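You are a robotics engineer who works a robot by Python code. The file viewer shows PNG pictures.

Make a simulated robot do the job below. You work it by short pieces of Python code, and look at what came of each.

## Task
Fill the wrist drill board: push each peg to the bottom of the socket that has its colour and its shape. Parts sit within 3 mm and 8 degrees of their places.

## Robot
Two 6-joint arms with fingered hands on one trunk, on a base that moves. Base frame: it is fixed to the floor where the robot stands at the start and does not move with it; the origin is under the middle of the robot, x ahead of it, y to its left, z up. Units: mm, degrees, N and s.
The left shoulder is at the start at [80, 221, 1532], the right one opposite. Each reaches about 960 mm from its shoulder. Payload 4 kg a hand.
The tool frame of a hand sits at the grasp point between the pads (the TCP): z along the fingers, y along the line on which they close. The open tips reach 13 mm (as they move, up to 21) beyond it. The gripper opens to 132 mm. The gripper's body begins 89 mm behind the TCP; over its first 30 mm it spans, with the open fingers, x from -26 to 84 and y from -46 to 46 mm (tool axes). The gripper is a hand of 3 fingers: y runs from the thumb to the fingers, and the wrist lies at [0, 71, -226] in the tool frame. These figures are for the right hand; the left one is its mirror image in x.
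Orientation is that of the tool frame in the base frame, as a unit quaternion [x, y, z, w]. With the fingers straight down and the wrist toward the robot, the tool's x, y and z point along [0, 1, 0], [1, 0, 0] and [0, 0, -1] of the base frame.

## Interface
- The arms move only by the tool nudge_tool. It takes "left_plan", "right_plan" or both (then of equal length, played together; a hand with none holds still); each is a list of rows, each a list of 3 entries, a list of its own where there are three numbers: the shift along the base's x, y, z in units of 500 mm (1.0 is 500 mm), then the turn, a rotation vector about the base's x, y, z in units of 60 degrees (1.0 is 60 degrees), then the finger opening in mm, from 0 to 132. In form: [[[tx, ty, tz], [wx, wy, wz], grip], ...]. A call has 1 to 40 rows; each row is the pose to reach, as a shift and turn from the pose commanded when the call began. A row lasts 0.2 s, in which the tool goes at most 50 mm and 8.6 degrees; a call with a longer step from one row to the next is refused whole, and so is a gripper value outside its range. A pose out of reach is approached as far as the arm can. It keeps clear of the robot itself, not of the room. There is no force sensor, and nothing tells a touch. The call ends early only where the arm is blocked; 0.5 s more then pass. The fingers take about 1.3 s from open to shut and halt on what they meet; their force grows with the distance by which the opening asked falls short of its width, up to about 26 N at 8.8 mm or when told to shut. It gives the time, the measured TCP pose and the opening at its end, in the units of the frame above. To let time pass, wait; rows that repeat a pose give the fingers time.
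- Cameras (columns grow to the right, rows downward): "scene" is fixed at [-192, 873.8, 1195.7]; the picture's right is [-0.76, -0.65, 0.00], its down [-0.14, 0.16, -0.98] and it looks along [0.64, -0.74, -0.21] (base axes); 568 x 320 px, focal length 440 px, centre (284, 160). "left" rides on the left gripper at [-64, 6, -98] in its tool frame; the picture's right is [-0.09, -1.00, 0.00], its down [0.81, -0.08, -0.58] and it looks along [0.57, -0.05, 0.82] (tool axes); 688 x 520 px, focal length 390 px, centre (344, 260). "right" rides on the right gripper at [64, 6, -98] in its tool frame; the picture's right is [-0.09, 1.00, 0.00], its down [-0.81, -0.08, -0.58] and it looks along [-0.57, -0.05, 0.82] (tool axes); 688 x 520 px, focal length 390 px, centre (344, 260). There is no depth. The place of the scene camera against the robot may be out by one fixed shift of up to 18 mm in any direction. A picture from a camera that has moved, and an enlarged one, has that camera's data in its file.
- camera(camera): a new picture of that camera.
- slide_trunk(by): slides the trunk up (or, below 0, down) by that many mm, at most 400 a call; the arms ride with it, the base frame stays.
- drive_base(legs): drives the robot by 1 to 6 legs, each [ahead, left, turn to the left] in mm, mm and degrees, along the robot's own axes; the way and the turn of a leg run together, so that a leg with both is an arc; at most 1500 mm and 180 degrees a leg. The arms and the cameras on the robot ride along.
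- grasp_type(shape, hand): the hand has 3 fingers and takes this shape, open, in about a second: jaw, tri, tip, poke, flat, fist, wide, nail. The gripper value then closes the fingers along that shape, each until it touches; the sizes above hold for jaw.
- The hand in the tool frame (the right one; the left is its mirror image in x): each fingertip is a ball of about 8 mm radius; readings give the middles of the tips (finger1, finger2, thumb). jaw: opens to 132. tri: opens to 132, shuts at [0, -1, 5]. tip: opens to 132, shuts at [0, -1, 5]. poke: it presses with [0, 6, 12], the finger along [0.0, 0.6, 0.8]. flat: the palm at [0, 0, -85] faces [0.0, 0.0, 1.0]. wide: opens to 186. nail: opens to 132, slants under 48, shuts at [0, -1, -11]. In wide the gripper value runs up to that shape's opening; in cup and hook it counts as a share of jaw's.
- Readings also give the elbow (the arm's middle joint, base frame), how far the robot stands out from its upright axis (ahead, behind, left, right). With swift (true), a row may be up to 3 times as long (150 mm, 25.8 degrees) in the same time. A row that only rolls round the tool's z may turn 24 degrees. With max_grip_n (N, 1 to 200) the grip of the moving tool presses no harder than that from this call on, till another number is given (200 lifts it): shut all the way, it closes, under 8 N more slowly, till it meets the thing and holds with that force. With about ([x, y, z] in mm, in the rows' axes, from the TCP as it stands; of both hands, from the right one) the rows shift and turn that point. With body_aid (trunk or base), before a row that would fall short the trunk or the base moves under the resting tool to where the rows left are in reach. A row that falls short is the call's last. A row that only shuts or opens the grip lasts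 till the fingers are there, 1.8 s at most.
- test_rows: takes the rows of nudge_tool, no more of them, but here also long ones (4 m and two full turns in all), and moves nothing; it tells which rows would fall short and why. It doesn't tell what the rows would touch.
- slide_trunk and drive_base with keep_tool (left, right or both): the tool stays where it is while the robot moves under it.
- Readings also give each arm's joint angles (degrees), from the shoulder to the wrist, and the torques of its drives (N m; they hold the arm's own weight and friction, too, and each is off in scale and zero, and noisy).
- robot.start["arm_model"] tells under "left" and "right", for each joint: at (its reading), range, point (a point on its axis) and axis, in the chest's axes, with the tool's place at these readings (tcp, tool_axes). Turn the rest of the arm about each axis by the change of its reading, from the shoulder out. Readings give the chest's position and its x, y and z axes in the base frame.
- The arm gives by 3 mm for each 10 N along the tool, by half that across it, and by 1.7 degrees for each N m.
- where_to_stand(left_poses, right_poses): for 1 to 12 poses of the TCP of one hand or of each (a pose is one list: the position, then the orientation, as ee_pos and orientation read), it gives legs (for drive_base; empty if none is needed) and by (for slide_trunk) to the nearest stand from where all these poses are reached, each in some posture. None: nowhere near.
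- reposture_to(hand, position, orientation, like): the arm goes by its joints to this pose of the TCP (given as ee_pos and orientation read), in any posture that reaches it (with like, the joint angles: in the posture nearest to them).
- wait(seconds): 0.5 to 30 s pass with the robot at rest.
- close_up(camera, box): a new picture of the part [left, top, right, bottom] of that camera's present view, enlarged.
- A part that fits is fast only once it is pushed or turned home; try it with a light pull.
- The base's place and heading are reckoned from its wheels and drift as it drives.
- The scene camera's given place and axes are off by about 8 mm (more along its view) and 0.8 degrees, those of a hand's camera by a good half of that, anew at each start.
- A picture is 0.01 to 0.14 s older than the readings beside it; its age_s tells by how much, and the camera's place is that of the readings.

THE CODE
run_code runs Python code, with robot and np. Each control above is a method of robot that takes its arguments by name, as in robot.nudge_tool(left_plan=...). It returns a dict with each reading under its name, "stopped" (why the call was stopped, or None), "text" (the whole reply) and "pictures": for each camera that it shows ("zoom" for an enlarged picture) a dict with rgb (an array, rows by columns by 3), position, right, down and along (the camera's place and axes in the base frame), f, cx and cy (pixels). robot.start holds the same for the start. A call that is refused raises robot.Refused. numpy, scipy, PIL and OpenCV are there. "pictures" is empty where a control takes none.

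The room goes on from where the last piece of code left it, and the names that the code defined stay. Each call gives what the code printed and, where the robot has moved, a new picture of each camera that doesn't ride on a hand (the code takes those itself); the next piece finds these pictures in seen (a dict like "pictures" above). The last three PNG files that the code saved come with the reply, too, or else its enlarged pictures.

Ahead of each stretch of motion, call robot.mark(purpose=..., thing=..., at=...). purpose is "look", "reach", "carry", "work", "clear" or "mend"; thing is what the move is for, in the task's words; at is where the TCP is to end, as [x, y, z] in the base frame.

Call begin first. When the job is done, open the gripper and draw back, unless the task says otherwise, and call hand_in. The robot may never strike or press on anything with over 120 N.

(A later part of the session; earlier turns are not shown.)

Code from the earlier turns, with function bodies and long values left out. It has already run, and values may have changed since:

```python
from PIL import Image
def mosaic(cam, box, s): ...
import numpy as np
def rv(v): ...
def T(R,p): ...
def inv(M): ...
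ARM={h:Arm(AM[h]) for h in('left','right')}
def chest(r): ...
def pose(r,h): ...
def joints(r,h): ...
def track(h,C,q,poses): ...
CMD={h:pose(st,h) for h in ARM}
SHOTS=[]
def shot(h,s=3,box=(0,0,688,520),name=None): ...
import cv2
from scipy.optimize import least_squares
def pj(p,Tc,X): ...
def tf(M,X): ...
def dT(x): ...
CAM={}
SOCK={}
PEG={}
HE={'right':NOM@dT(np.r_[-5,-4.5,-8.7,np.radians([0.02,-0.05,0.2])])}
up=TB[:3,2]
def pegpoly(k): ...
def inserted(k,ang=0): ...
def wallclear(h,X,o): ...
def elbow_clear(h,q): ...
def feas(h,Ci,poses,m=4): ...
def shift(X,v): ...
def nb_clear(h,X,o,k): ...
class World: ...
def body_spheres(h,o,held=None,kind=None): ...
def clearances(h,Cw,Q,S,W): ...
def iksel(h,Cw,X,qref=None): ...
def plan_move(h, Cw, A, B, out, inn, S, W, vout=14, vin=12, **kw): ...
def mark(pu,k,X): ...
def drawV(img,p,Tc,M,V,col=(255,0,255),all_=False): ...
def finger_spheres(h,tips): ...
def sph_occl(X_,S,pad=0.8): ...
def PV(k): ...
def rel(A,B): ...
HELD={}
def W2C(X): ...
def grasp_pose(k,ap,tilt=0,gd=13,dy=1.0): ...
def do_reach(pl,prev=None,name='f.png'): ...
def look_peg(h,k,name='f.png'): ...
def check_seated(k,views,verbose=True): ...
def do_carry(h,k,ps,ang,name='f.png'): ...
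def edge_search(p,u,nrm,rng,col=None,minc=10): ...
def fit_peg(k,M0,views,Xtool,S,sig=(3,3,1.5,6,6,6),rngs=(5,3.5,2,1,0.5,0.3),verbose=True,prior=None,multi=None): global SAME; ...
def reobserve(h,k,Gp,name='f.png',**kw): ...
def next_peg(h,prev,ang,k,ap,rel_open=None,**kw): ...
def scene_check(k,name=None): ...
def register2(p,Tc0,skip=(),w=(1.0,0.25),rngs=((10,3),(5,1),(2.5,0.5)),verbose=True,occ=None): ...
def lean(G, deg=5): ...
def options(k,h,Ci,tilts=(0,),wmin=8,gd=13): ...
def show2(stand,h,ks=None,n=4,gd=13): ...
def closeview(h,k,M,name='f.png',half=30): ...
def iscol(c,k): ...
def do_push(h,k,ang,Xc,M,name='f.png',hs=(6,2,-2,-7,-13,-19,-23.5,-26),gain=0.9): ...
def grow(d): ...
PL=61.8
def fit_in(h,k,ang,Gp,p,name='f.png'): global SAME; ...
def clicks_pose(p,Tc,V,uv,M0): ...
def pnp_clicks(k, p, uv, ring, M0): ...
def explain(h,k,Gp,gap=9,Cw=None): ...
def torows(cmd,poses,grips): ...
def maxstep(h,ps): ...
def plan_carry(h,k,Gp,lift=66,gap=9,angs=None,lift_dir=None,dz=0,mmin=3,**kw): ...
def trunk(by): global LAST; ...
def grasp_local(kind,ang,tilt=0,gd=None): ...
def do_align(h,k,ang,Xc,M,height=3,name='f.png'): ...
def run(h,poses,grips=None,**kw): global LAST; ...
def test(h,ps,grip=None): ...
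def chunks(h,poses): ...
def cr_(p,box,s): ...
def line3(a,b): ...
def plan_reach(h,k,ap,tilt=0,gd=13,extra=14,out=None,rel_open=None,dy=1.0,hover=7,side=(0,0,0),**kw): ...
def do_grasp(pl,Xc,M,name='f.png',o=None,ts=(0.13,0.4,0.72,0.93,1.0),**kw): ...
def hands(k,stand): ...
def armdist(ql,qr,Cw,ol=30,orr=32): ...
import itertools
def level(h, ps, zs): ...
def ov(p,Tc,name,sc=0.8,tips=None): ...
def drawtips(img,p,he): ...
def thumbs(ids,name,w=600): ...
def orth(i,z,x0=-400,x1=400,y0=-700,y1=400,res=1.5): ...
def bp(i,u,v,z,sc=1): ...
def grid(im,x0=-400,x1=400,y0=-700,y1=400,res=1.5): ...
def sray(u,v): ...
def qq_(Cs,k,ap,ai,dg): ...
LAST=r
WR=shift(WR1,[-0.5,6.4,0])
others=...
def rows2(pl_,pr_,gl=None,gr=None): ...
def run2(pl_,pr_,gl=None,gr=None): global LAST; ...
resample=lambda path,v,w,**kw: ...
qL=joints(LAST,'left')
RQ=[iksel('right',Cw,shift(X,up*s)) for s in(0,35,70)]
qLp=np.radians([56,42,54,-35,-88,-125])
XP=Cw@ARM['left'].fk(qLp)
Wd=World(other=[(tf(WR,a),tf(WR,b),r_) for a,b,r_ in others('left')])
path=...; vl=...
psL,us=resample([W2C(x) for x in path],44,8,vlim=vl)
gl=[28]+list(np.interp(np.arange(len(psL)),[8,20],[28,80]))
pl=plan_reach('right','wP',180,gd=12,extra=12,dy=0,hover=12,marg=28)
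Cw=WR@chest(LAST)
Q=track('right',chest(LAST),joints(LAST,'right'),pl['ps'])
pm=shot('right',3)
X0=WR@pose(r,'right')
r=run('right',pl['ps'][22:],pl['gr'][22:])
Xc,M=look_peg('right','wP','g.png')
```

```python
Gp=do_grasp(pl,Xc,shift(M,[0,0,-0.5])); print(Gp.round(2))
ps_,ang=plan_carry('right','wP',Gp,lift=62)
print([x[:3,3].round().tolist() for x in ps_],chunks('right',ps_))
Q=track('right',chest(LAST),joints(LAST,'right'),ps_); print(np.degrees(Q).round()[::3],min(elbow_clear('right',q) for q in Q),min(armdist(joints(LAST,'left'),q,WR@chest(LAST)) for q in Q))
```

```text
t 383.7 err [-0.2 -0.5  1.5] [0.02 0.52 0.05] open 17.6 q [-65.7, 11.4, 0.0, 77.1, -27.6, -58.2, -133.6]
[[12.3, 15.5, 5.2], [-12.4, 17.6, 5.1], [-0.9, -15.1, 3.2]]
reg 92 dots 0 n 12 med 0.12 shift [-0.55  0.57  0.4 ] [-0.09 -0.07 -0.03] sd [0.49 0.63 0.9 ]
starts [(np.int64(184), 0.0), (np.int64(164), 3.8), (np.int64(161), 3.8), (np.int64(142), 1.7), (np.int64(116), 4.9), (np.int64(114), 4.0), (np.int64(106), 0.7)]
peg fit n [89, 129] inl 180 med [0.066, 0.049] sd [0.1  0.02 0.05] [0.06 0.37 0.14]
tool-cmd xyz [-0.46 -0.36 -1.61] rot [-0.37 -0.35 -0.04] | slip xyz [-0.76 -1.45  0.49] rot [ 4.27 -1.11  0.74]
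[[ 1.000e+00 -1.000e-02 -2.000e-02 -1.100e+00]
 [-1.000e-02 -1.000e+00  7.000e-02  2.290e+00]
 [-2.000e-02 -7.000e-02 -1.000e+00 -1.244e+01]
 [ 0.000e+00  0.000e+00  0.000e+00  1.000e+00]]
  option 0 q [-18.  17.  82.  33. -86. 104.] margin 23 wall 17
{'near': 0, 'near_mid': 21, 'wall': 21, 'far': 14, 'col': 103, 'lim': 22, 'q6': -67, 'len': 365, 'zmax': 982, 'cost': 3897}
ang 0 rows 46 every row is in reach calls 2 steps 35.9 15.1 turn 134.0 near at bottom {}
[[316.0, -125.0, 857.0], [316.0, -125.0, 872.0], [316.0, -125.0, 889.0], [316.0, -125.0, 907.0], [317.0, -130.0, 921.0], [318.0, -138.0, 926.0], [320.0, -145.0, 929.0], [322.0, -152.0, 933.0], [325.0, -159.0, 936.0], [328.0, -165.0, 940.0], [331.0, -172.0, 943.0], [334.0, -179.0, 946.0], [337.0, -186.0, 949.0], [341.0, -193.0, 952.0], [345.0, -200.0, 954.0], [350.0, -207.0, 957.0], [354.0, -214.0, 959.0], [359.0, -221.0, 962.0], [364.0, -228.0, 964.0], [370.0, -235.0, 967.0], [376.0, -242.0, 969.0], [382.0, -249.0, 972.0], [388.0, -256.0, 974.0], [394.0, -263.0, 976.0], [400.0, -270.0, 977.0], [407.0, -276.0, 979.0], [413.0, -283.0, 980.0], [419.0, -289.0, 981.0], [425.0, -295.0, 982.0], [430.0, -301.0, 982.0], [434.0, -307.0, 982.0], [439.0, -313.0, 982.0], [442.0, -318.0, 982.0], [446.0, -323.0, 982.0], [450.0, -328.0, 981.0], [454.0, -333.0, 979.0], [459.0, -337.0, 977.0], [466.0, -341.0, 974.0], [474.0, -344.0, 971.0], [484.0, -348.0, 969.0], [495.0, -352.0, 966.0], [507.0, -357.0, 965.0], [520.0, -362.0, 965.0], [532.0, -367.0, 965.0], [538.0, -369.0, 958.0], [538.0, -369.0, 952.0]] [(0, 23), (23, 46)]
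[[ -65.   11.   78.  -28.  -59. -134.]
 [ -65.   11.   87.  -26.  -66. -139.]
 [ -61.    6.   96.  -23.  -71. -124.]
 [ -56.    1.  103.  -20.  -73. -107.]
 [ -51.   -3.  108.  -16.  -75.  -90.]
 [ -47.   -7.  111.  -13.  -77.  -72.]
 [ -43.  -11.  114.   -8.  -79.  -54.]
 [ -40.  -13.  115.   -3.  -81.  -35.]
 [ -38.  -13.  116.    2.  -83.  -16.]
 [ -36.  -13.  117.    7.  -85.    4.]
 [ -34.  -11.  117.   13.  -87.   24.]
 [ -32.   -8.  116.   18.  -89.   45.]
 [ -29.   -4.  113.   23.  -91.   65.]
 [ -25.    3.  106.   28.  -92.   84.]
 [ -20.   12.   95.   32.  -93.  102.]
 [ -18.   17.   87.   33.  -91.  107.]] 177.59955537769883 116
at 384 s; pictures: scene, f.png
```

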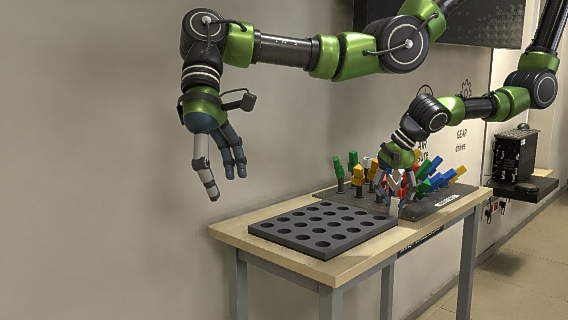

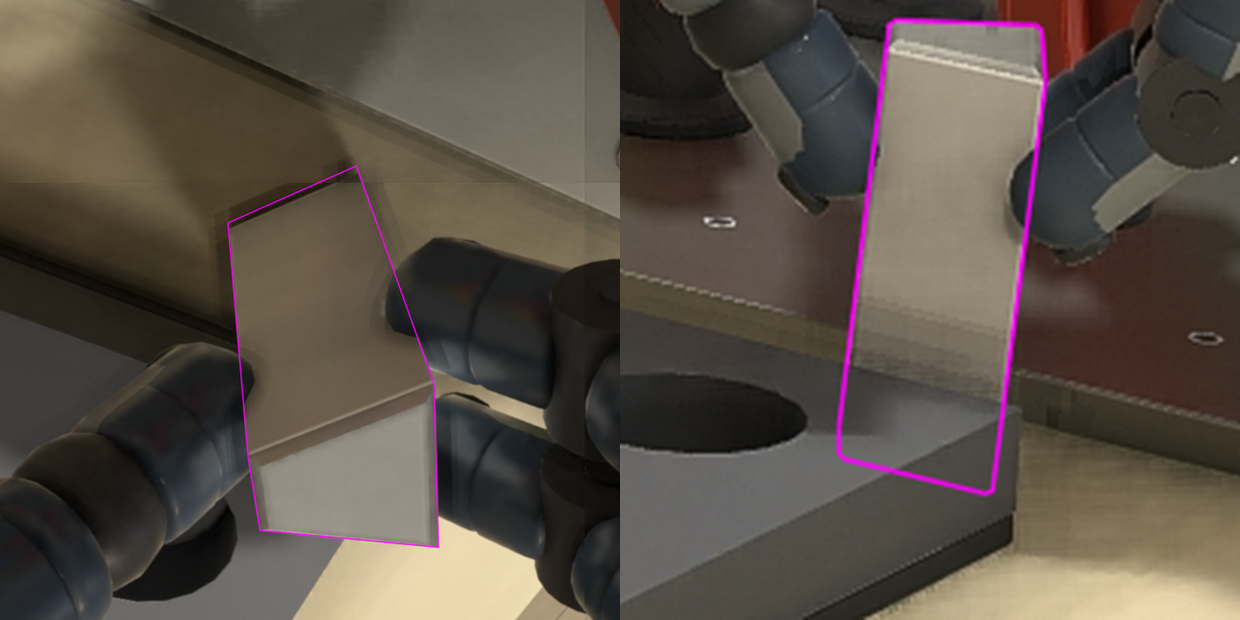

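```python
print(test('right',ps_[:23]))
mark('carry','wP',ps_[-1]); r=run('right',ps_[:23])
pm2=shot('right',3); X0=WR@pose(r,'right'); old=PEG['wP']; PEG['wP']=X0@Gp
CAM[pm2['id']]=register2(pm2,X0@HE['right'],skip=('wP',),occ=sph_occl(X0,finger_spheres('right',r['right_fingertips']))); ov(pm2,CAM[pm2['id']],'m.png',0.7); PEG['wP']=old
print(test('right',ps_[23:]))
Xc,M,x=do_carry('right','wP',ps_[23:],ang)
```

```text
every row is in reach calls 1 steps 18.1 7.6 turn 141.0
t 388.9 err [-1.9  0.6  0.5] [-0.15  0.38 -0.14] open 0.0 q [-40.0, -13.1, 0.0, 116.5, -2.0, -82.3, -28.0]
reg 93 dots 11 n 404 med 0.25 shift [0.62 0.39 0.91] [-0.09  0.04 -0.02] sd [0.07 0.07 0.04]
every row is in reach calls 1 steps 13.8 7.6 turn 159.0
t 394.0 err [ 0.1 -0.3  0.8] [-0.15  0.28 -0.35] open 0.0 q [-18.1, 16.2, 0.0, 88.7, 32.8, -91.1, 108.3]
[[12.3, 1.6, 2.8], [-12.4, 1.8, 2.8], [-0.5, -0.6, 0.1]]
reg 94 dots 13 n 632 med 0.34 shift [-0.28  1.32 -0.3 ] [ 0.03 -0.03  0.07] sd [0.05 0.05 0.02]
starts [(np.int64(68), 0.0), (np.int64(68), 3.7), (np.int64(59), 3.4), (np.int64(56), 1.7), (np.int64(51), 1.4), (np.int64(49), 6.3), (np.int64(47), 4.4)]
peg fit n [67, 33] inl 67 med [0.068, 0.167] sd [0.25 0.12 0.1 ] [0.14 0.3  0.48]
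tool-cmd xyz [-0.68 -0.13 -1.7 ] rot [-0.17 -0.29  0.4 ] | slip xyz [ 0.07  2.71 -3.27] rot [ 1.24 -1.71 -2.33]
tip in socket frame [0.52 3.73 7.45] rot [ 1.06 -1.45 -2.74]
at 394 s; pictures: scene, m.png, f.png
```

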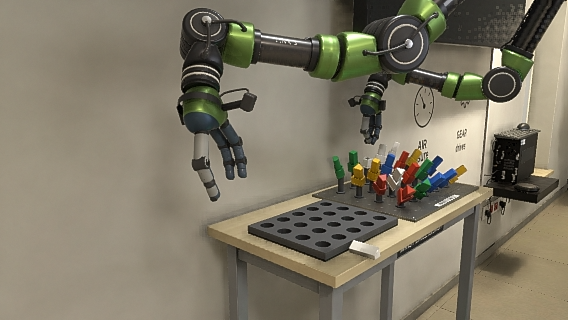

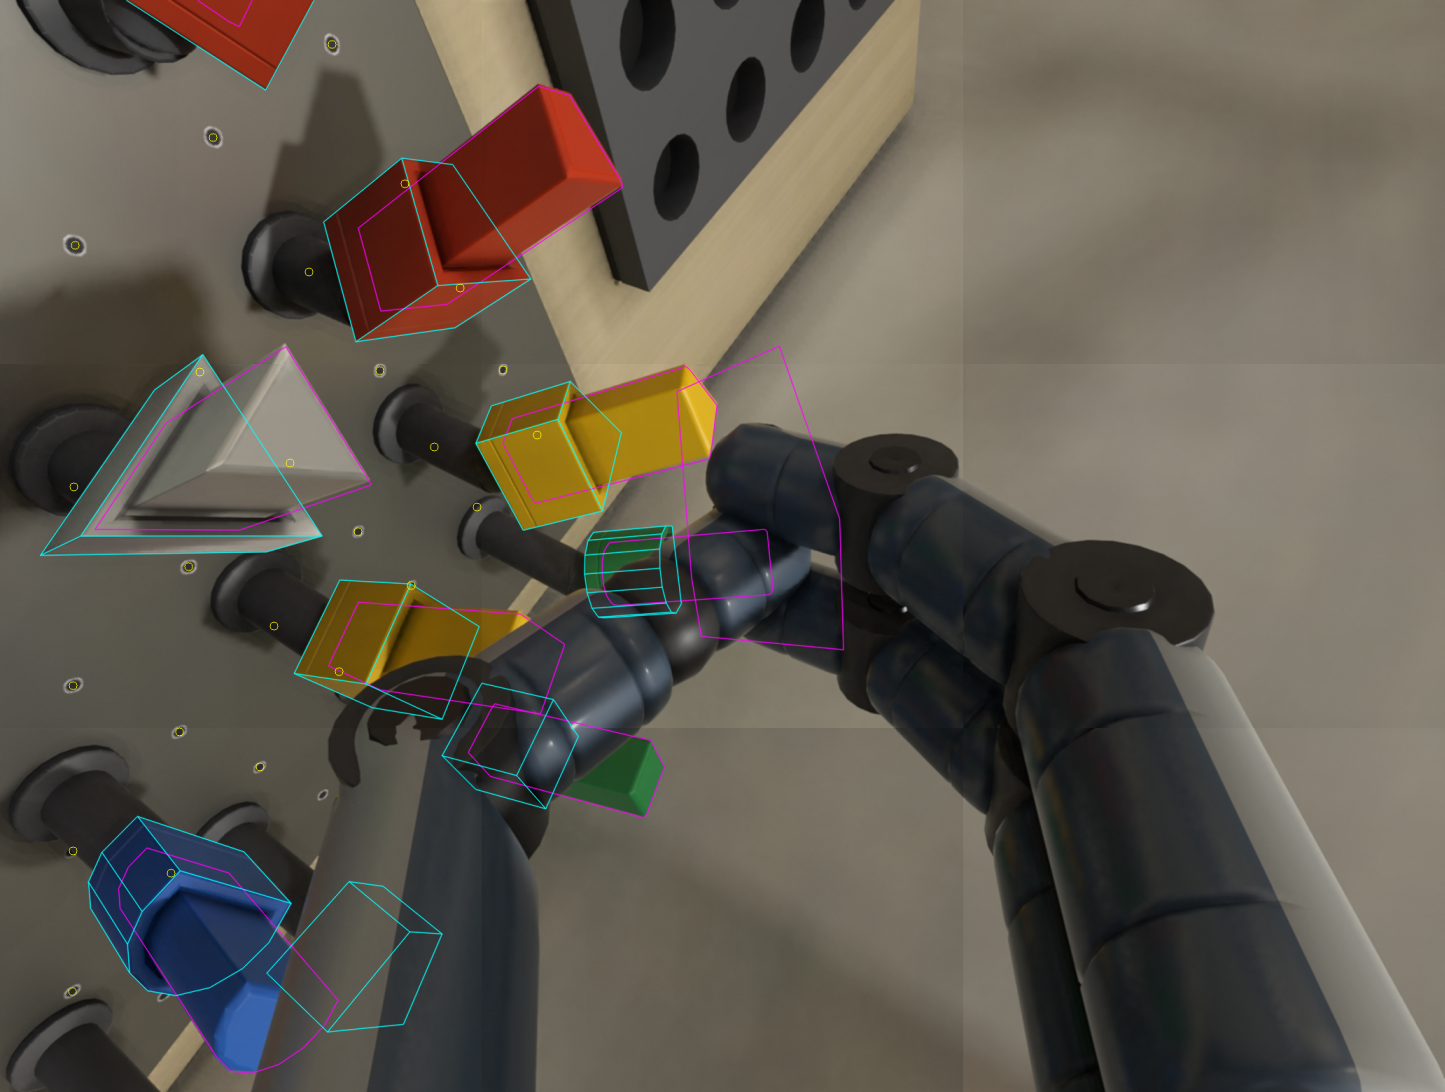

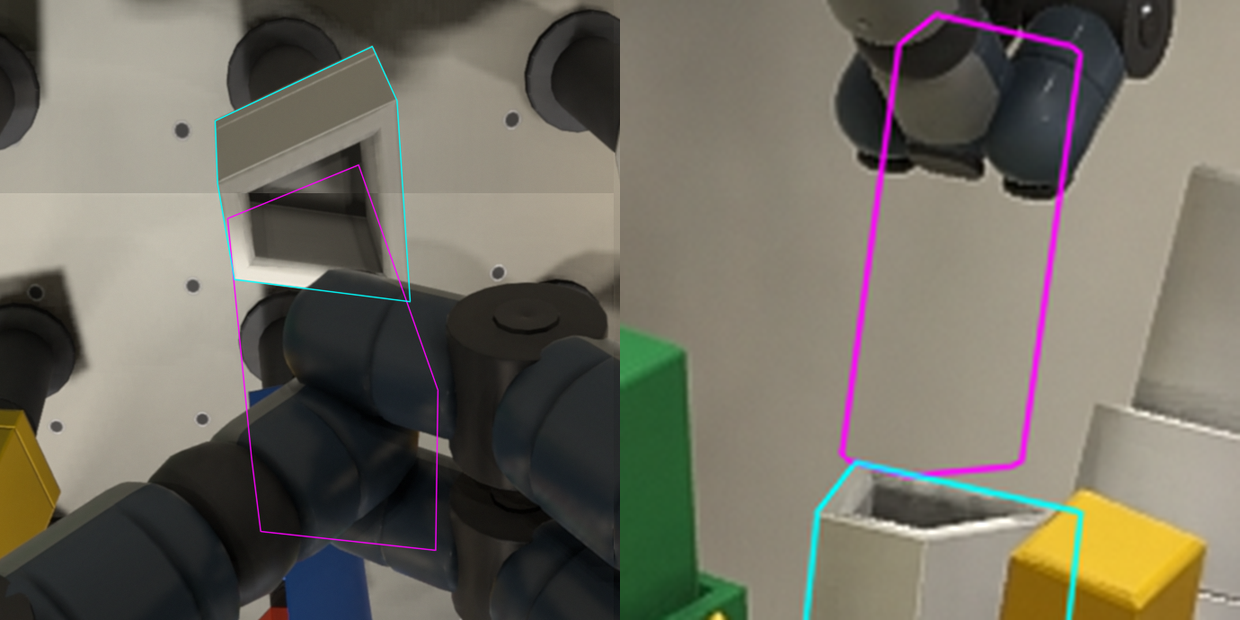

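```python
HELD['right']=None
sz=mosaic('scene',[330,225,400,275],12); Image.fromarray(sz['rgb']).save('z.png'); print(sz['rgb'].shape,sz['f'])
sp=mosaic('scene',[200,130,500,300],6); Image.fromarray(sp['rgb']).save('s.png')
pL=shot('left',2,name='l.png')
print(pegpoly('wP'),PV('wP').round(2),PL)
```

```text
(600, 840, 3) 5275.200000000001
[[-12.07017301 -10.45075633]
 [ 12.07017301 -10.45075633]
 [  5.50720057  10.45075633]
 [ -5.50720057  10.45075633]] [[-10.84  -9.55   0.  ]
 [ 10.84  -9.55   0.  ]
 [  4.84   9.55   0.  ]
 [ -4.84   9.55   0.  ]
 [-12.07 -10.45  -0.9 ]
 [ 12.07 -10.45  -0.9 ]
 [  5.51  10.45  -0.9 ]
 [ -5.51  10.45  -0.9 ]
 [-12.07 -10.45 -60.9 ]
 [ 12.07 -10.45 -60.9 ]
 [  5.51  10.45 -60.9 ]
 [ -5.51  10.45 -60.9 ]
 [-10.84  -9.55 -61.8 ]
 [ 10.84  -9.55 -61.8 ]
 [  4.84   9.55 -61.8 ]
 [ -4.84   9.55 -61.8 ]] 61.8
at 394 s; pictures: z.png, s.png, l.png
```

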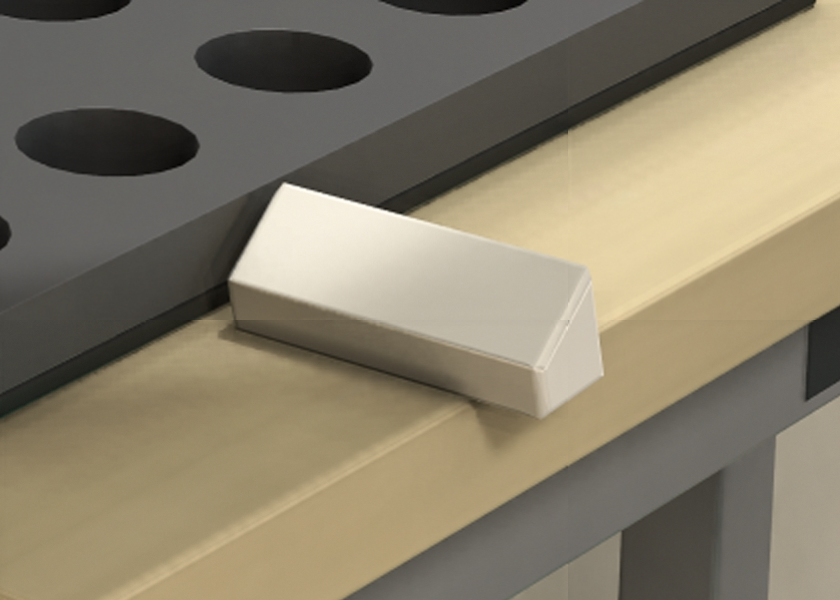

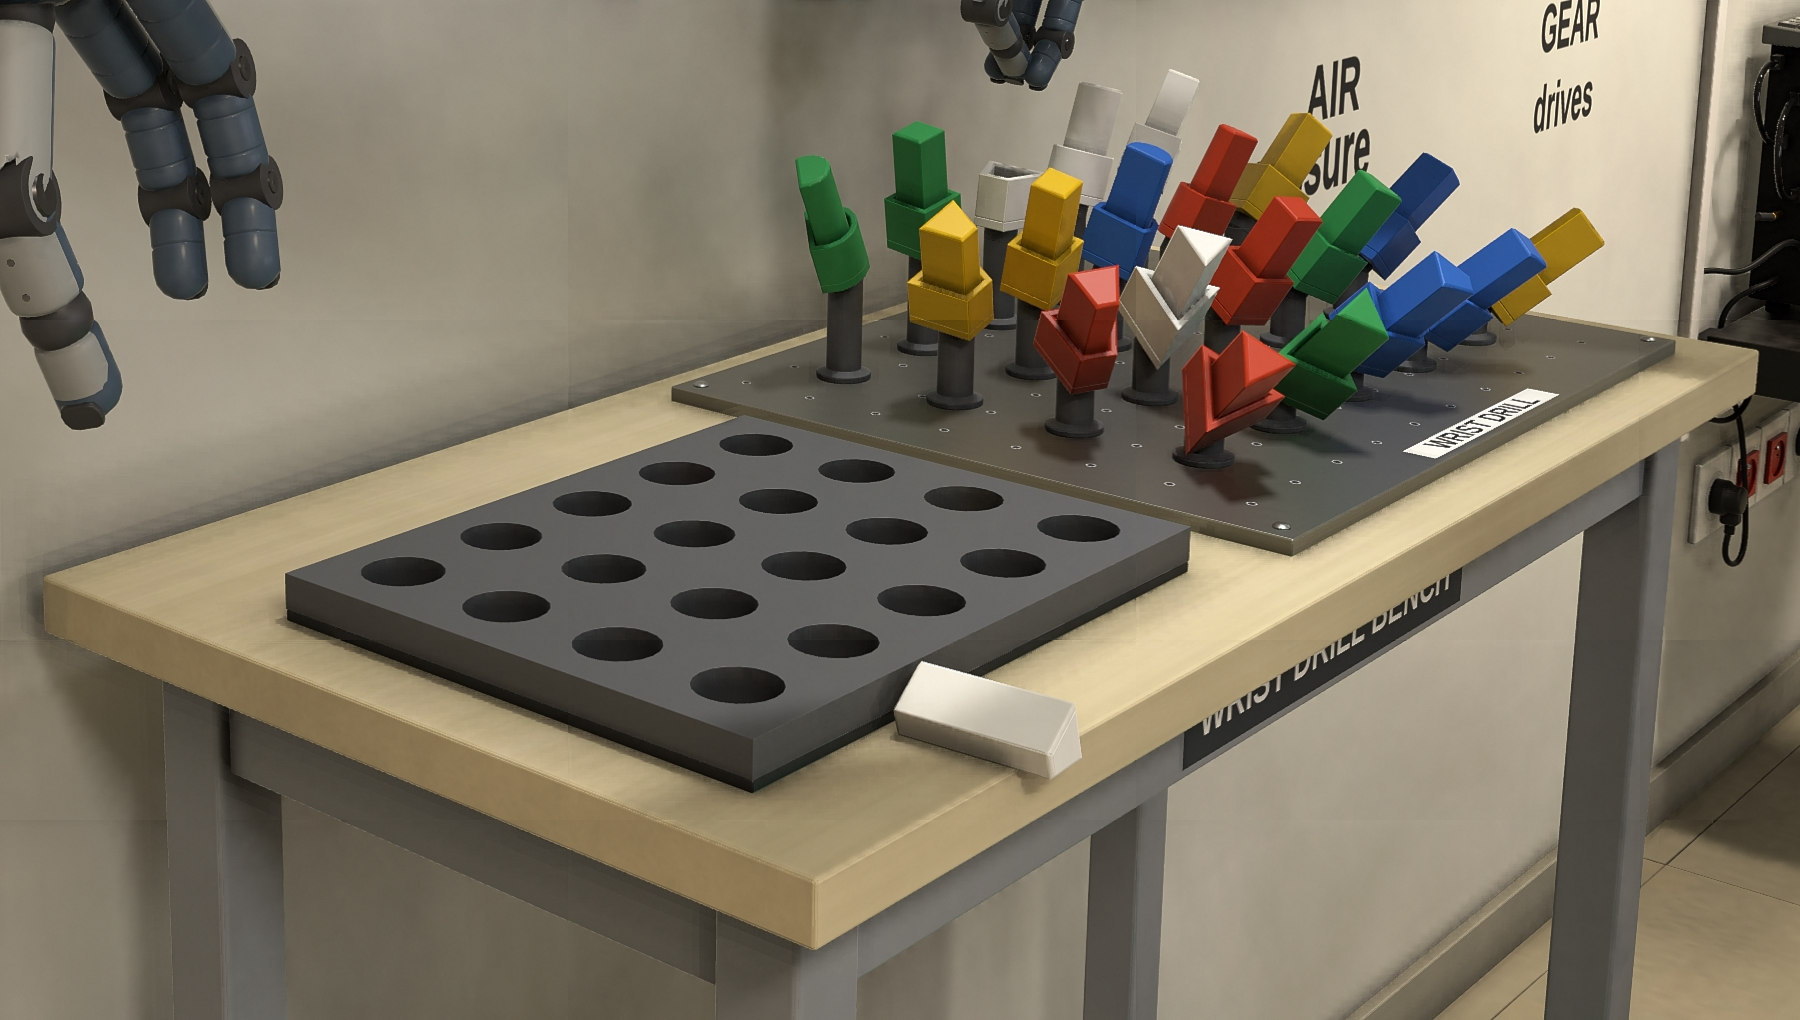

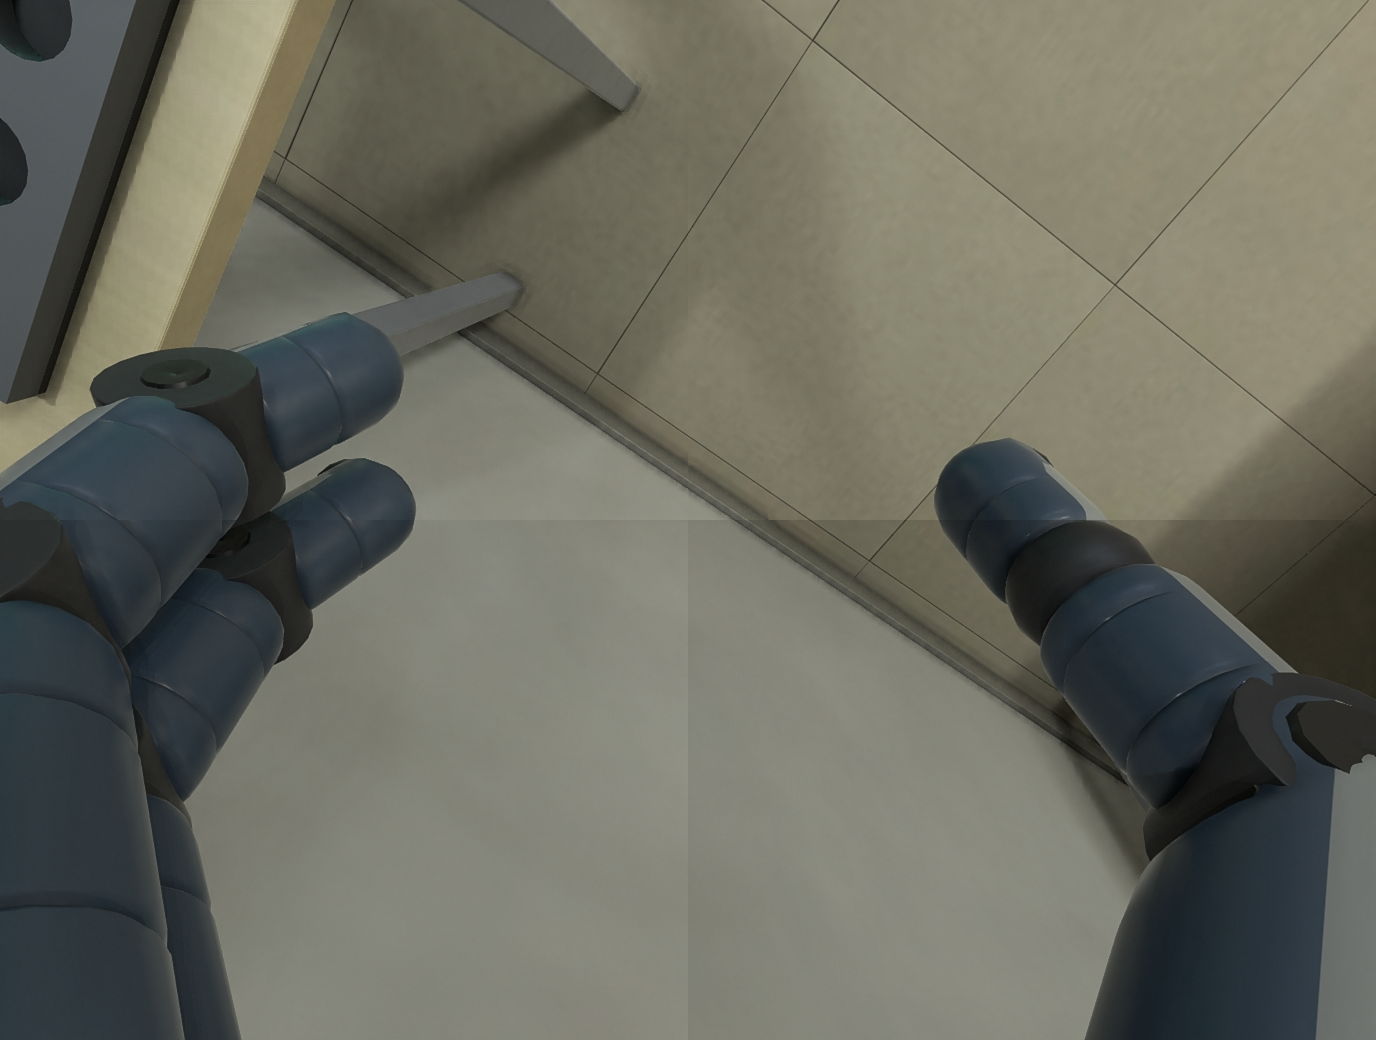

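```python
Ts=CAM['s']; V=PV('wP'); P2=pegpoly('wP')
# near end = top (z=0); peg +x is the upper slanted side
uv=np.array([(537,368),(539,417),(601,375),(586,266),(229,282),(236,328),(285,183)],float)
Vm=np.array([[*P2[2],-.9],[*P2[3],-.9],[*P2[0],-.9],[*P2[1],-.9],[*P2[2],-60.9],[*P2[3],-60.9],[*P2[1],-60.9]])
al=np.arctan2(P2[1,0]-P2[2,0],P2[2,1]-P2[1,1]); print('side angle',np.degrees(al))
def lying(x,y,yaw,z=799.7):
    R0=np.array([[0,0,-1],[0,1,0],[1,0,0.]])   # columns: peg x up, y left, z toward the robot
    R=rv([0,0,yaw])@rv([-al,0,0])@R0; zz=(V@R.T)[:,2].min(); return T(R,[x,y,z-zz])
s=least_squares(lambda a:(pj(sz,Ts,tf(lying(*a),Vm))-uv).ravel(),[230,125,0.]); ML0=lying(*s.x); print(s.x[:2].round(1),np.degrees(s.x[2]).round(1),np.abs(s.fun).max().round(1),np.sort(tf(ML0,V[4:8])[:,2]).round(1))
s2=least_squares(lambda a:(pj(sz,Ts,tf(ML0@dT(a),Vm))-uv).ravel(),np.zeros(6)); print('free',s2.x[:3].round(1),np.degrees(s2.x[3:]).round(1),np.abs(s2.fun).max().round(1))
print(tf(ML0,V[4:12]).round(1))
def sb(p,u,v,z,Tc=None):
    Tc=Ts if Tc is None else Tc; d=Tc[:3,:3]@np.array([(u-p['cx'])/p['f'],(v-p['cy'])/p['f'],1]); return (Tc[:3,3]+d*(z-Tc[2,3])/d[2]).round(1)
print('table edge',sb(sz,455,405,799.7),sb(sz,620,325,799.7),sb(sz,130,580,799.7),'rack foot',sb(sz,10,412,799.7),sb(sz,420,210,799.7),sb(sz,810,8,799.7))
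print('rack corners',[sb(sp,u,v,799.7) for u,v in((753,792),(1188,572),(287,620))],'top z?',[sb(sp,753,738,z_) for z_ in(818,820,822)],'table corner',sb(sp,815,882,799.7),'board corner',sb(sp,1293,553,799.7))
img=sz['rgb'].copy(); drawV(img,sz,Ts,ML0,V,(255,0,255),True); Image.fromarray(img).save('z.png')
print(SOCK['wP'].round(2)); Cw=WR@chest(LAST)
for h in('right','left'):
    for ap in(0,180):
        for tl in(-60,-45,-30,-15,0,15,30,45,60):
            G,_,w=grasp_local('P',ap,tl,12); Y=inserted('wP',0)@inv(lean(G,4)); ax=SOCK['wP'][:3,2]
            f=feas(h,inv(Cw),[Y,shift(Y,ax*43)],2); wc=min(wallclear(h,Y,w+12),wallclear(h,shift(Y,ax*43),w))
            if wc>-5: print(h,ap,tl,'wall',round(wc),None if f is None else (np.degrees(f[0]).round().tolist(),round(f[1])),{a:float(b) for a,b in nb_clear(h,Y,w+12,'wP').items()})
```

```text
side angle 17.43203275924712
[231.4 110.3] 2.0 3.4 [799.7 799.7 810.2 822.7]
free [-9.1 -9.7 -6.3] [ 0.7 -0.4  0.3] 2.5
[[232.8  96.8 799.7]
 [232.6 104.  822.7]
 [232.  122.  810.2]
 [232.1 118.7 799.7]
 [292.8  98.8 799.7]
 [292.5 106.1 822.7]
 [291.9 124.  810.2]
 [292.  120.7 799.7]]
table edge [246.2 123.2 799.7] [241.7  75.1 799.7] [250.7 213.9 799.7] rack foot [301.8 175.1 799.7] [296.   52.7 799.7] [292.2 -93.  799.7]
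rack corners [array([302.5, 192.5, 799.7]), array([292.3, -96. , 799.7]), array([535.4, 185.1, 799.7])] top z? [array([304.1, 190.7, 818. ]), array([301.5, 194.4, 820. ]), array([298.8, 198.1, 822. ])] table corner [249.2 232.5 799.7] board corner [ 269.8 -145.7  799.7]
[[ 9.9000e-01 -8.0000e-02 -9.0000e-02  5.4282e+02]
 [ 8.0000e-02  1.0000e+00  1.0000e-02 -3.6419e+02]
 [ 9.0000e-02 -1.0000e-02  1.0000e+00  8.9381e+02]
 [ 0.0000e+00  0.0000e+00  0.0000e+00  1.0000e+00]]
right 0 -60 wall 88 ([-42.0, -3.0, 83.0, -72.0, -75.0, -11.0], 38) {'swP': 3.4}
right 0 -45 wall 88 ([-39.0, -0.0, 89.0, -59.0, -80.0, -32.0], 31) {}
right 0 -30 wall 86 ([-36.0, 5.0, 90.0, -48.0, -88.0, -49.0], 22) {}
right 0 -15 wall 84 ([-32.0, 13.0, 85.0, -41.0, -98.0, -61.0], 12) {}
right 0 0 wall 60 ([-29.0, 21.0, 75.0, -36.0, -106.0, -71.0], 3) {}
right 0 15 wall -1 None {}
right 180 0 wall 20 ([-18.0, 16.0, 83.0, 33.0, -86.0, 103.0], 23) {}
right 180 15 wall 51 ([-20.0, 6.0, 93.0, 31.0, -73.0, 97.0], 35) {}
right 180 30 wall 81 ([-22.0, -2.0, 98.0, 30.0, -57.0, 88.0], 42) {}
right 180 45 wall 83 ([-24.0, -8.0, 97.0, 33.0, -38.0, 75.0], 42) {}
right 180 60 wall 86 ([-26.0, -11.0, 91.0, 55.0, -20.0, 46.0], 47) {}
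left 0 -60 wall 88 None {'swP': 3.4}
left 0 -45 wall 88 ([-35.0, -4.0, 93.0, 8.0, -30.0, 108.0], 46) {}
left 0 -30 wall 83 ([-30.0, 1.0, 94.0, 17.0, -49.0, 108.0], 45) {}
left 0 -15 wall 50 ([-26.0, 8.0, 91.0, 24.0, -65.0, 111.0], 43) {}
left 0 0 wall 19 ([-23.0, 17.0, 82.0, 31.0, -77.0, 114.0], 31) {}
left 180 0 wall 48 None {}
left 180 15 wall 79 ([-37.0, 18.0, 77.0, -40.0, -104.0, -49.0], 5) {}
left 180 30 wall 81 ([-41.0, 12.0, 81.0, -48.0, -98.0, -37.0], 12) {}
left 180 45 wall 83 ([-46.0, 8.0, 80.0, -58.0, -92.0, -22.0], 19) {}
left 180 60 wall 86 ([-49.0, 7.0, 72.0, -69.0, -88.0, -4.0], 23) {'rS': 4.7, 'srS': 4.2}
at 394 s; pictures: z.png
```

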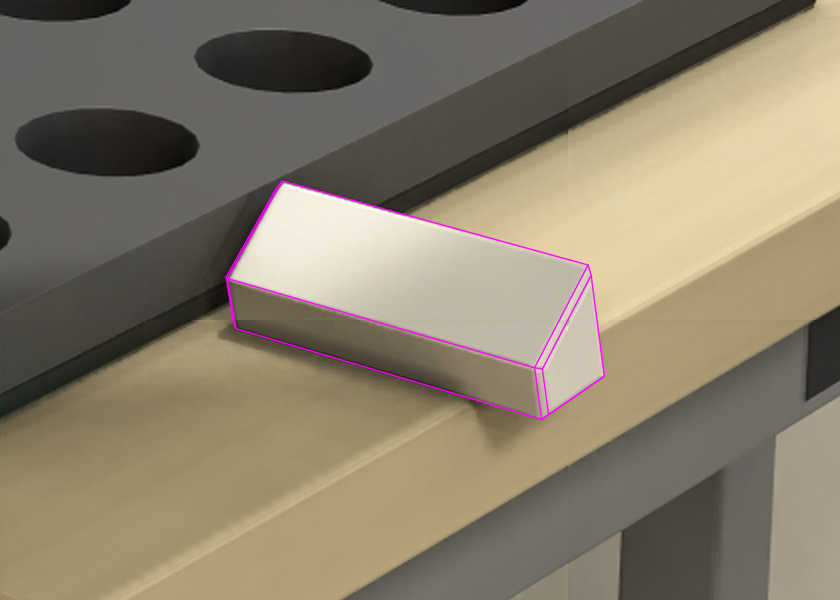

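```python
hl=[(738,684),(833,640),(921,600),(1002,563),(1078,528)]; h2=[(617,643),(714,603),(803,565),(886,531),(963,498)]
H1=np.array([sb(sp,u,v,820) for u,v in hl]); H2=np.array([sb(sp,u,v,820) for u,v in h2]); print(H1,H2,'dia',np.linalg.norm(sb(sp,690,684,820)-sb(sp,786,684,820)).round(1))
SP=(H1[:-1]+H1[1:]+H2[:-1]+H2[1:])/4; print(SP.round(1))
def tl_(yaw,pitch,p): return T(rv([0,0,np.radians(yaw)])@rv([0,-np.radians(pitch),0])@np.array([[-1,0,0],[0,1,0],[0,0,-1.]]),p)
def allik(h,X): return [np.degrees(q).round().tolist() for q in ARM[h].ik(inv(Cw)@X,-3)]
print('pick',allik('left',tl_(2,0,[266,112,815])),'hover',allik('left',tl_(2,0,[266,112,860])))
for sp_ in SP:
    for yaw in(-30,0,30):
        X=tl_(yaw,90,sp_+[0,0,36]); print(sp_.round(),yaw,X[:3,2].round(1),allik('left',X),'regrip',allik('left',tl_(yaw,0,sp_+[0,0,50]))[:1])
```

```text
[[332.8 160.5 820. ]
 [331.3 104.6 820. ]
 [329.2  49.1 820. ]
 [327.3  -6.4 820. ]
 [325.5 -62.9 820. ]] [[389.2 158.4 820. ]
 [386.9 103.  820. ]
 [385.5  46.7 820. ]
 [383.1  -8.5 820. ]
 [381.8 -65.2 820. ]] dia 33.7
[[360.  131.6 820. ]
 [358.2  75.8 820. ]
 [356.3  20.2 820. ]
 [354.4 -35.8 820. ]]
pick [[57.0, -2.0, 87.0, 24.0, -117.0, 40.0], [57.0, -2.0, 87.0, -156.0, 117.0, -140.0]] hover []
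[360. 132. 820.] -30 [ 0.9 -0.5 -0. ] [] regrip []
[360. 132. 820.] 0 [ 1.  0. -0.] [[78.0, 12.0, 33.0, 69.0, -110.0, -49.0], [78.0, 12.0, 33.0, -111.0, 110.0, 131.0], [-102.0, -43.0, 33.0, -118.0, -95.0, -80.0], [-102.0, -43.0, 33.0, 62.0, 95.0, 100.0]] regrip []
[360. 132. 820.] 30 [ 0.9  0.5 -0. ] [[73.0, -9.0, 59.0, 94.0, -85.0, -41.0], [73.0, -9.0, 59.0, -86.0, 85.0, 139.0], [-107.0, -47.0, 59.0, -83.0, -91.0, -102.0], [-107.0, -47.0, 59.0, 97.0, 91.0, 78.0]] regrip [[51.0, 4.0, 90.0, 39.0, -106.0, 76.0]]
[358.  76. 820.] -30 [ 0.9 -0.5 -0. ] [] regrip []
[358.  76. 820.] 0 [ 1.  0. -0.] [[76.0, 1.0, 48.0, 72.0, -110.0, -44.0], [76.0, 1.0, 48.0, -108.0, 110.0, 136.0], [-104.0, -47.0, 48.0, -116.0, -89.0, -91.0], [-104.0, -47.0, 48.0, 64.0, 89.0, 89.0]] regrip []
[358.  76. 820.] 30 [ 0.9  0.5 -0. ] [[68.0, -16.0, 65.0, 98.0, -81.0, -43.0], [68.0, -16.0, 65.0, -82.0, 81.0, 137.0]] regrip [[45.0, -3.0, 97.0, 39.0, -103.0, 81.0]]
[356.  20. 820.] -30 [ 0.9 -0.5 -0. ] [] regrip []
[356.  20. 820.] 0 [ 1.  0. -0.] [[73.0, -8.0, 57.0, 74.0, -108.0, -43.0], [73.0, -8.0, 57.0, -106.0, 108.0, 137.0], [-107.0, -47.0, 57.0, -113.0, -86.0, -100.0], [-107.0, -47.0, 57.0, 67.0, 86.0, 80.0]] regrip [[36.0, -3.0, 98.0, 35.0, -116.0, 63.0]]
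[356.  20. 820.] 30 [ 0.9  0.5 -0. ] [[58.0, -23.0, 68.0, 106.0, -74.0, -47.0], [58.0, -23.0, 68.0, -74.0, 74.0, 133.0]] regrip [[39.0, -9.0, 103.0, 40.0, -99.0, 86.0]]
[354. -36. 820.] -30 [ 0.9 -0.5 -0. ] [] regrip []
[354. -36. 820.] 0 [ 1.  0. -0.] [[69.0, -15.0, 64.0, 77.0, -104.0, -43.0], [69.0, -15.0, 64.0, -103.0, 104.0, 137.0]] regrip [[29.0, -8.0, 103.0, 37.0, -112.0, 70.0]]
[354. -36. 820.] 30 [ 0.9  0.5 -0. ] [[32.0, -27.0, 70.0, 129.0, -60.0, -58.0], [32.0, -27.0, 70.0, -51.0, 60.0, 122.0]] regrip [[30.0, -14.0, 108.0, 40.0, -93.0, 92.0]]
at 394 s; pictures: none, as the robot has not moved
```

```python
print(LAST['trunk travel left (down, up)'])
def qs_(C,X):
    q=iksel('left',C,X); return None if q is None else np.degrees(q).round().astype(int).tolist()
for dz in(40,60,80,95):
    C=shift(Cw,[0,0,dz]); print('dz',dz,'pick',qs_(C,tl_(2,0,[268,112,815])),qs_(C,tl_(2,0,[268,112,850])),qs_(C,tl_(2,0,[268,112,880])))
    for sp_ in SP[1:]:
        for yaw in(0,20,40):
            print('   ',sp_[1].round(),yaw,'place',qs_(C,tl_(yaw,90,sp_+[0,0,36])),'regrip',qs_(C,tl_(yaw,0,sp_+[0,0,50])),qs_(C,tl_(yaw,0,sp_+[0,0,100])))
    G,_,w=grasp_local('P',0,0,12); Y=inserted('wP',0)@inv(lean(G,4)); print('    insert',qs_(C,Y),qs_(C,shift(Y,SOCK['wP'][:3,2]*43)))
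```

```text
[-735.0, 105.0]
dz 40 pick [57, 0, 78, 23, -111, 37] [57, -2, 86, 24, -117, 40] None
    76.0 0 place None regrip [43, 3, 84, 31, -113, 53] None
    76.0 20 place [74, -4, 43, 87, -92, -51] regrip [45, 0, 88, 37, -104, 69] [45, -1, 97, 38, -110, 74]
    76.0 40 place [56, -13, 51, 118, -70, -57] regrip [46, -4, 92, 40, -92, 84] [46, -5, 101, 40, -98, 90]
    20.0 0 place [73, 1, 37, 71, -104, -54] regrip [36, -3, 91, 33, -111, 59] None
    20.0 20 place [68, -12, 50, 91, -89, -52] regrip [38, -6, 94, 38, -100, 74] [38, -7, 103, 39, -106, 80]
    20.0 40 place [36, -18, 54, 138, -62, -67] regrip [39, -10, 98, 40, -88, 89] [39, -10, 106, 40, -94, 95]
    -36.0 0 place [69, -8, 47, 75, -102, -53] regrip [29, -8, 95, 36, -106, 66] [29, -8, 104, 38, -113, 71]
    -36.0 20 place [56, -18, 54, 101, -82, -55] regrip [30, -11, 99, 39, -95, 81] [30, -12, 108, 40, -101, 86]
    -36.0 40 place None regrip [30, -15, 102, 40, -81, 96] [30, -16, 111, 39, -88, 101]
    insert [-23, 17, 75, 32, -72, 111] [-23, 16, 83, 31, -78, 115]
dz 60 pick [57, 1, 73, 23, -108, 35] [57, -1, 82, 24, -113, 38] None
    76.0 0 place None regrip [43, 3, 80, 30, -110, 51] None
    76.0 20 place [74, 3, 27, 87, -92, -60] regrip [45, 0, 84, 36, -101, 67] [45, -1, 93, 38, -108, 72]
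    76.0 40 place [56, -8, 40, 120, -73, -63] regrip [46, -3, 88, 40, -89, 82] [46, -4, 97, 40, -96, 87]
    20.0 0 place None regrip [36, -2, 87, 33, -108, 57] [36, -3, 96, 35, -115, 62]
    20.0 20 place [68, -7, 39, 91, -89, -58] regrip [38, -6, 90, 38, -97, 72] [38, -7, 100, 39, -104, 78]
    20.0 40 place [37, -14, 44, 139, -66, -71] regrip [39, -9, 94, 40, -85, 87] [39, -10, 103, 40, -91, 93]
    -36.0 0 place [69, -2, 34, 74, -100, -60] regrip [29, -7, 92, 35, -103, 64] [29, -8, 101, 37, -110, 69]
    -36.0 20 place [56, -13, 44, 102, -83, -60] regrip [30, -11, 95, 39, -92, 78] [30, -12, 104, 40, -98, 84]
    -36.0 40 place None regrip [30, -14, 98, 40, -79, 93] [30, -15, 107, 39, -85, 99]
    insert [-23, 17, 71, 32, -69, 109] [-23, 16, 80, 31, -75, 113]
dz 80 pick [57, 2, 68, 22, -104, 34] [57, 0, 77, 23, -110, 37] [57, -1, 84, 24, -115, 39]
    76.0 0 place None regrip [43, 4, 76, 30, -107, 49] [43, 3, 86, 31, -115, 54]
    76.0 20 place None regrip [45, 1, 80, 36, -98, 65] [45, -1, 90, 37, -105, 70]
    76.0 40 place [56, 1, 20, 122, -78, -72] regrip [46, -3, 84, 40, -87, 80] [46, -4, 94, 40, -93, 85]
    20.0 0 place None regrip [36, -2, 82, 32, -105, 55] [36, -3, 93, 34, -112, 60]
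    20.0 20 place None regrip [38, -5, 86, 38, -95, 70] [38, -6, 96, 38, -101, 75]
    20.0 40 place [37, -7, 29, 141, -72, -76] regrip [39, -9, 90, 40, -82, 85] [39, -10, 99, 40, -89, 90]
    -36.0 0 place None regrip [29, -6, 87, 35, -101, 62] [29, -8, 97, 36, -108, 67]
    -36.0 20 place [56, -6, 29, 103, -85, -68] regrip [30, -10, 91, 39, -89, 76] [30, -11, 101, 39, -96, 82]
    -36.0 40 place None regrip [30, -14, 94, 41, -76, 91] [30, -15, 104, 40, -83, 97]
    insert [-23, 18, 66, 33, -66, 107] [-23, 16, 76, 31, -72, 111]
dz 95 pick [57, 4, 64, 22, -101, 33] [57, 1, 73, 23, -108, 35] [57, -1, 81, 23, -113, 38]
    76.0 0 place None regrip [43, 5, 72, 29, -105, 48] [43, 3, 83, 31, -113, 53]
    76.0 20 place None regrip [45, 2, 76, 36, -96, 63] [45, 0, 87, 37, -103, 68]
    76.0 40 place None regrip [46, -2, 80, 40, -85, 78] [46, -4, 91, 40, -91, 84]
    20.0 0 place None regrip [36, -1, 79, 32, -102, 54] [36, -3, 90, 33, -110, 59]
    20.0 20 place None regrip [38, -4, 83, 38, -92, 69] [38, -6, 93, 38, -99, 74]
    20.0 40 place None regrip [39, -8, 86, 41, -80, 83] [39, -10, 97, 40, -87, 89]
    -36.0 0 place None regrip [29, -6, 84, 35, -99, 60] [29, -8, 95, 36, -106, 65]
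    -36.0 20 place None regrip [30, -9, 88, 39, -87, 75] [30, -11, 98, 39, -94, 80]
    -36.0 40 place None regrip [30, -13, 91, 41, -75, 90] [30, -15, 101, 40, -81, 95]
    insert [-23, 18, 63, 34, -63, 105] [-23, 16, 73, 32, -70, 110]
at 394 s; pictures: none, as the robot has not moved
```

```python
C70=shift(Cw,[0,0,70]); G,_,w=grasp_local('P',0,0,12); Y=inserted('wP',0)@inv(lean(G,4)); LQ=[iksel('left',C70,shift(Y,SOCK['wP'][:3,2]*s)) for s in(0,43,80)]
PEG['wP']=ML0.copy(); qR=joints(LAST,'right'); W0=World(); res_=[]
for q0,q1,q2 in itertools.product(range(20,70,5),range(-8,30,4),range(70,125,6)):
    q=np.radians([q0,q1,q2,25,-88,100]); X=Cw@ARM['right'].fk(q)
    if X[2,3]<950 or X[1,3]>-700: continue
    d=min(armdist(a,q,C70) for a in LQ)
    c=np.minimum(*[np.array(clearances('right',C,q[None],body_spheres('right',60),W0)[:4]).ravel().round() for C in(Cw,C70)])
    if d<120 or c[0]<90 or c[1]<100 or c[2]<80 or c[3]<60: continue
    res_.append((np.linalg.norm(X[:3,3]-(WR@CMD['right'])[:3,3]),(q0,q1,q2),X[:3,3].round(),d,c))
res_.sort(key=lambda a:a[0])
for r_ in res_[:5]: print(round(r_[0]),*r_[1:])
qRp=np.radians([*res_[0][1],25,-88,100]); XP=Cw@ARM['right'].fk(qRp)
path,vl,ix,info=plan_move('right',Cw,WR@CMD['right'],XP,None,None,body_spheres('right',40),World(other=[(tf(WR,a),tf(WR,b),r_) for a,b,r_ in others('right')]),marg=30)
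psR,us=resample([W2C(x) for x in path],44,8,vlim=vl); print(len(psR),test('right',psR),[x[:3,3].round().tolist() for x in psR])
Q=track('right',chest(LAST),qR,psR); print(min(elbow_clear('right',q) for q in Q),[a.round() for a in clearances('right',Cw,Q,body_spheres('right',40),W0)[:3]])
```

```text
374 (25, -8, 118) [ 428. -720.  965.] 220 [128. 141. 123.  97.]
377 (25, -4, 112) [ 447. -729.  951.] 222 [129. 118. 101. 123.]
380 (25, -8, 124) [ 440. -725. 1008.] 226 [157. 141.  88.  97.]
383 (25, -4, 118) [ 460. -735.  994.] 227 [154. 116.  84. 123.]
408 (30, -8, 118) [ 413. -751.  965.] 245 [156. 156. 133.  97.]
{'near': 30, 'near_mid': 30, 'wall': 20, 'far': 25, 'col': 90, 'lim': 24, 'q6': -88, 'len': 389, 'zmax': 972, 'cost': 220}
11 every row is in reach calls 1 steps 41.9 5.0 turn 43.0 [[521.0, -380.0, 953.0], [496.0, -401.0, 958.0], [479.0, -437.0, 967.0], [470.0, -478.0, 971.0], [460.0, -519.0, 972.0], [452.0, -560.0, 972.0], [445.0, -601.0, 971.0], [438.0, -642.0, 969.0], [433.0, -682.0, 967.0], [430.0, -710.0, 966.0], [427.0, -726.0, 965.0]]
165.08134015431318 [array([ 35.,  30.,  32.,  36.,  42.,  37.,  44.,  68.,  96., 119., 132.]), array([ 40.,  69.,  89.,  99., 108., 117., 125., 131., 135., 139., 141.]), array([ 35.,  56.,  74.,  85.,  99., 111., 121., 130., 136., 140., 142.])]
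at 394 s; pictures: scene
```

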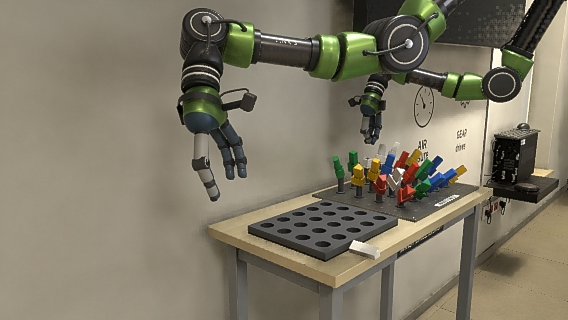

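```python
mark('mend','wP',psR[-1]); r=run('right',psR,list(np.interp(np.arange(len(psR)),[0,7,10],[4,40,60])))
mark('mend','wP',shift(CMD['left'],[0,0,70])); r=trunk(70); Cw=WR@chest(LAST)
ax=-ML0[:3,2]; yaw=np.degrees(np.arctan2(ax[1],ax[0])); A_=tf(ML0,[*pegpoly('wP')[3],-(PL-24)]); yv=np.array([-ax[1],ax[0],0])
pg=A_-yv*7.3; pg[2]=799.7+14; XG=tl_(yaw,0,pg); print(pg.round(1),yaw,qs_(Cw,XG))
B=shift(XG,[0,0,31]); print(qs_(Cw,B),qs_(Cw,shift(B,[0,0,8])))
Wd=World(other=[(tf(WR,a),tf(WR,b),r_) for a,b,r_ in others('left')])
path,vl,ix,info=plan_move('left',Cw,WR@CMD['left'],B,None,-up*4,body_spheres('left',50),Wd,vin=10,lmarg=4,marg=25)
psL,us=resample([W2C(x) for x in path],44,8,vlim=vl); psL[-1]=W2C(B); print(len(psL),test('left',psL),[x[:3,3].round().tolist() for x in psL])
Q=track('left',chest(LAST),joints(LAST,'left'),psL); print(np.degrees(Q).round()[::2],min(elbow_clear('left',q) for q in Q),clearances('left',Cw,Q,body_spheres('left',50),Wd)[0].round())
```

```text
t 396.7 err [0.5 2.2 1.4] [-0.04  0.11  0.15] open 59.4 q [24.8, -8.2, 0.0, 118.6, 24.9, -88.3, 100.4]
398.3 None [-10.4, -348.2, 1551.3] [array([-0.1,  3. , -1.3]), array([0.3, 2. , 0. ])]
[269.2 112.6 813.7] 1.974765994121269 [57, 2, 71, 23, -106, 35]
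[57, 0, 79, 23, -111, 37] [57, 0, 80, 24, -113, 38]
{'near': 17, 'near_mid': 27, 'wall': 188, 'far': 194, 'col': 143, 'lim': 3, 'q6': -90, 'len': 405, 'zmax': 1076, 'cost': 1054}
25 every row is in reach calls 1 steps 19.8 8.2 turn 155.0 [[346.0, 396.0, 1068.0], [345.0, 387.0, 1055.0], [344.0, 375.0, 1038.0], [342.0, 364.0, 1023.0], [341.0, 353.0, 1007.0], [340.0, 341.0, 991.0], [339.0, 329.0, 976.0], [338.0, 316.0, 961.0], [337.0, 304.0, 948.0], [336.0, 291.0, 935.0], [334.0, 278.0, 923.0], [332.0, 265.0, 913.0], [330.0, 252.0, 903.0], [328.0, 238.0, 895.0], [325.0, 223.0, 888.0], [323.0, 208.0, 883.0], [320.0, 193.0, 878.0], [316.0, 177.0, 875.0], [311.0, 161.0, 873.0], [303.0, 146.0, 870.0], [293.0, 132.0, 866.0], [282.0, 119.0, 861.0], [273.0, 110.0, 855.0], [269.0, 107.0, 849.0], [269.0, 107.0, 845.0]]
[[  56.   40.   58.  -34.  -91. -123.]
 [  57.   37.   59.  -32.  -94. -111.]
 [  58.   33.   60.  -29.  -98.  -97.]
 [  58.   29.   62.  -24. -101.  -83.]
 [  59.   25.   64.  -19. -104.  -69.]
 [  59.   21.   66.  -14. -106.  -54.]
 [  59.   17.   69.   -7. -108.  -39.]
 [  58.   12.   72.   -0. -110.  -23.]
 [  57.    7.   77.    7. -110.   -6.]
 [  56.    2.   82.   14. -110.   10.]
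 [  56.   -1.   84.   19. -110.   25.]
 [  57.   -1.   81.   23. -112.   36.]
 [  57.   -0.   79.   23. -111.   37.]] 217.55931876974978 [283. 268. 249. 231. 214. 196. 180. 159. 138. 118. 100.  84.  72.  60.
  48.  41.  37.  34.  32.  28.  25.  25.  23.  17.  14.]
at 398 s; pictures: scene
```

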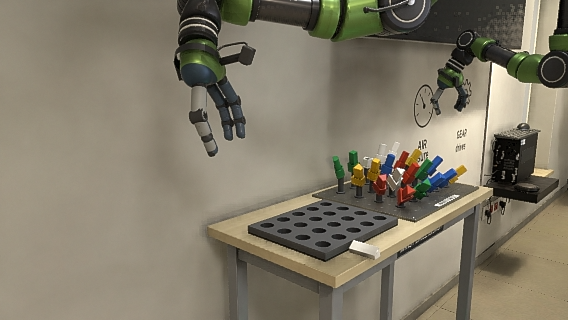

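```python
mark('mend','wP',W2C(XG)); r=run('left',psL,list(np.interp(np.arange(len(psL)),[0,14],[78,38]))); print(r['left_fingertips'])
p=shot('left',3); X0=WR@pose(r,'left'); S_=finger_spheres('left',r['left_fingertips']); Tc=X0@HE['left']
ov(p,Tc,'f.png',0.8,True)
z=mosaic('scene',[320,195,410,275],12); img=z['rgb'].copy()
for c in r['left_fingertips']:
    cc=tf(X0,c); u=pj(z,Ts,cc)[0]; cv2.circle(img,tuple(u.astype(int).tolist()),int(8*z['f']/((cc-Ts[:3,3])@Ts[:3,2])),(0,255,0),1)
drawV(img,z,Ts,ML0,PV('wP'),(255,0,255),True); Image.fromarray(img).save('z.png')
```

```text
t 403.8 err [0.  1.  0.1] [ 0.01 -0.16  0.14] open 38.3 q [57.3, 0.2, 0.0, 77.9, 23.3, -110.9, 36.6]
[[-12.5, 26.5, 5.4], [12.3, 27.5, 4.4], [-0.5, -27.7, 3.4]]
at 404 s; pictures: scene, f.png, z.png
```

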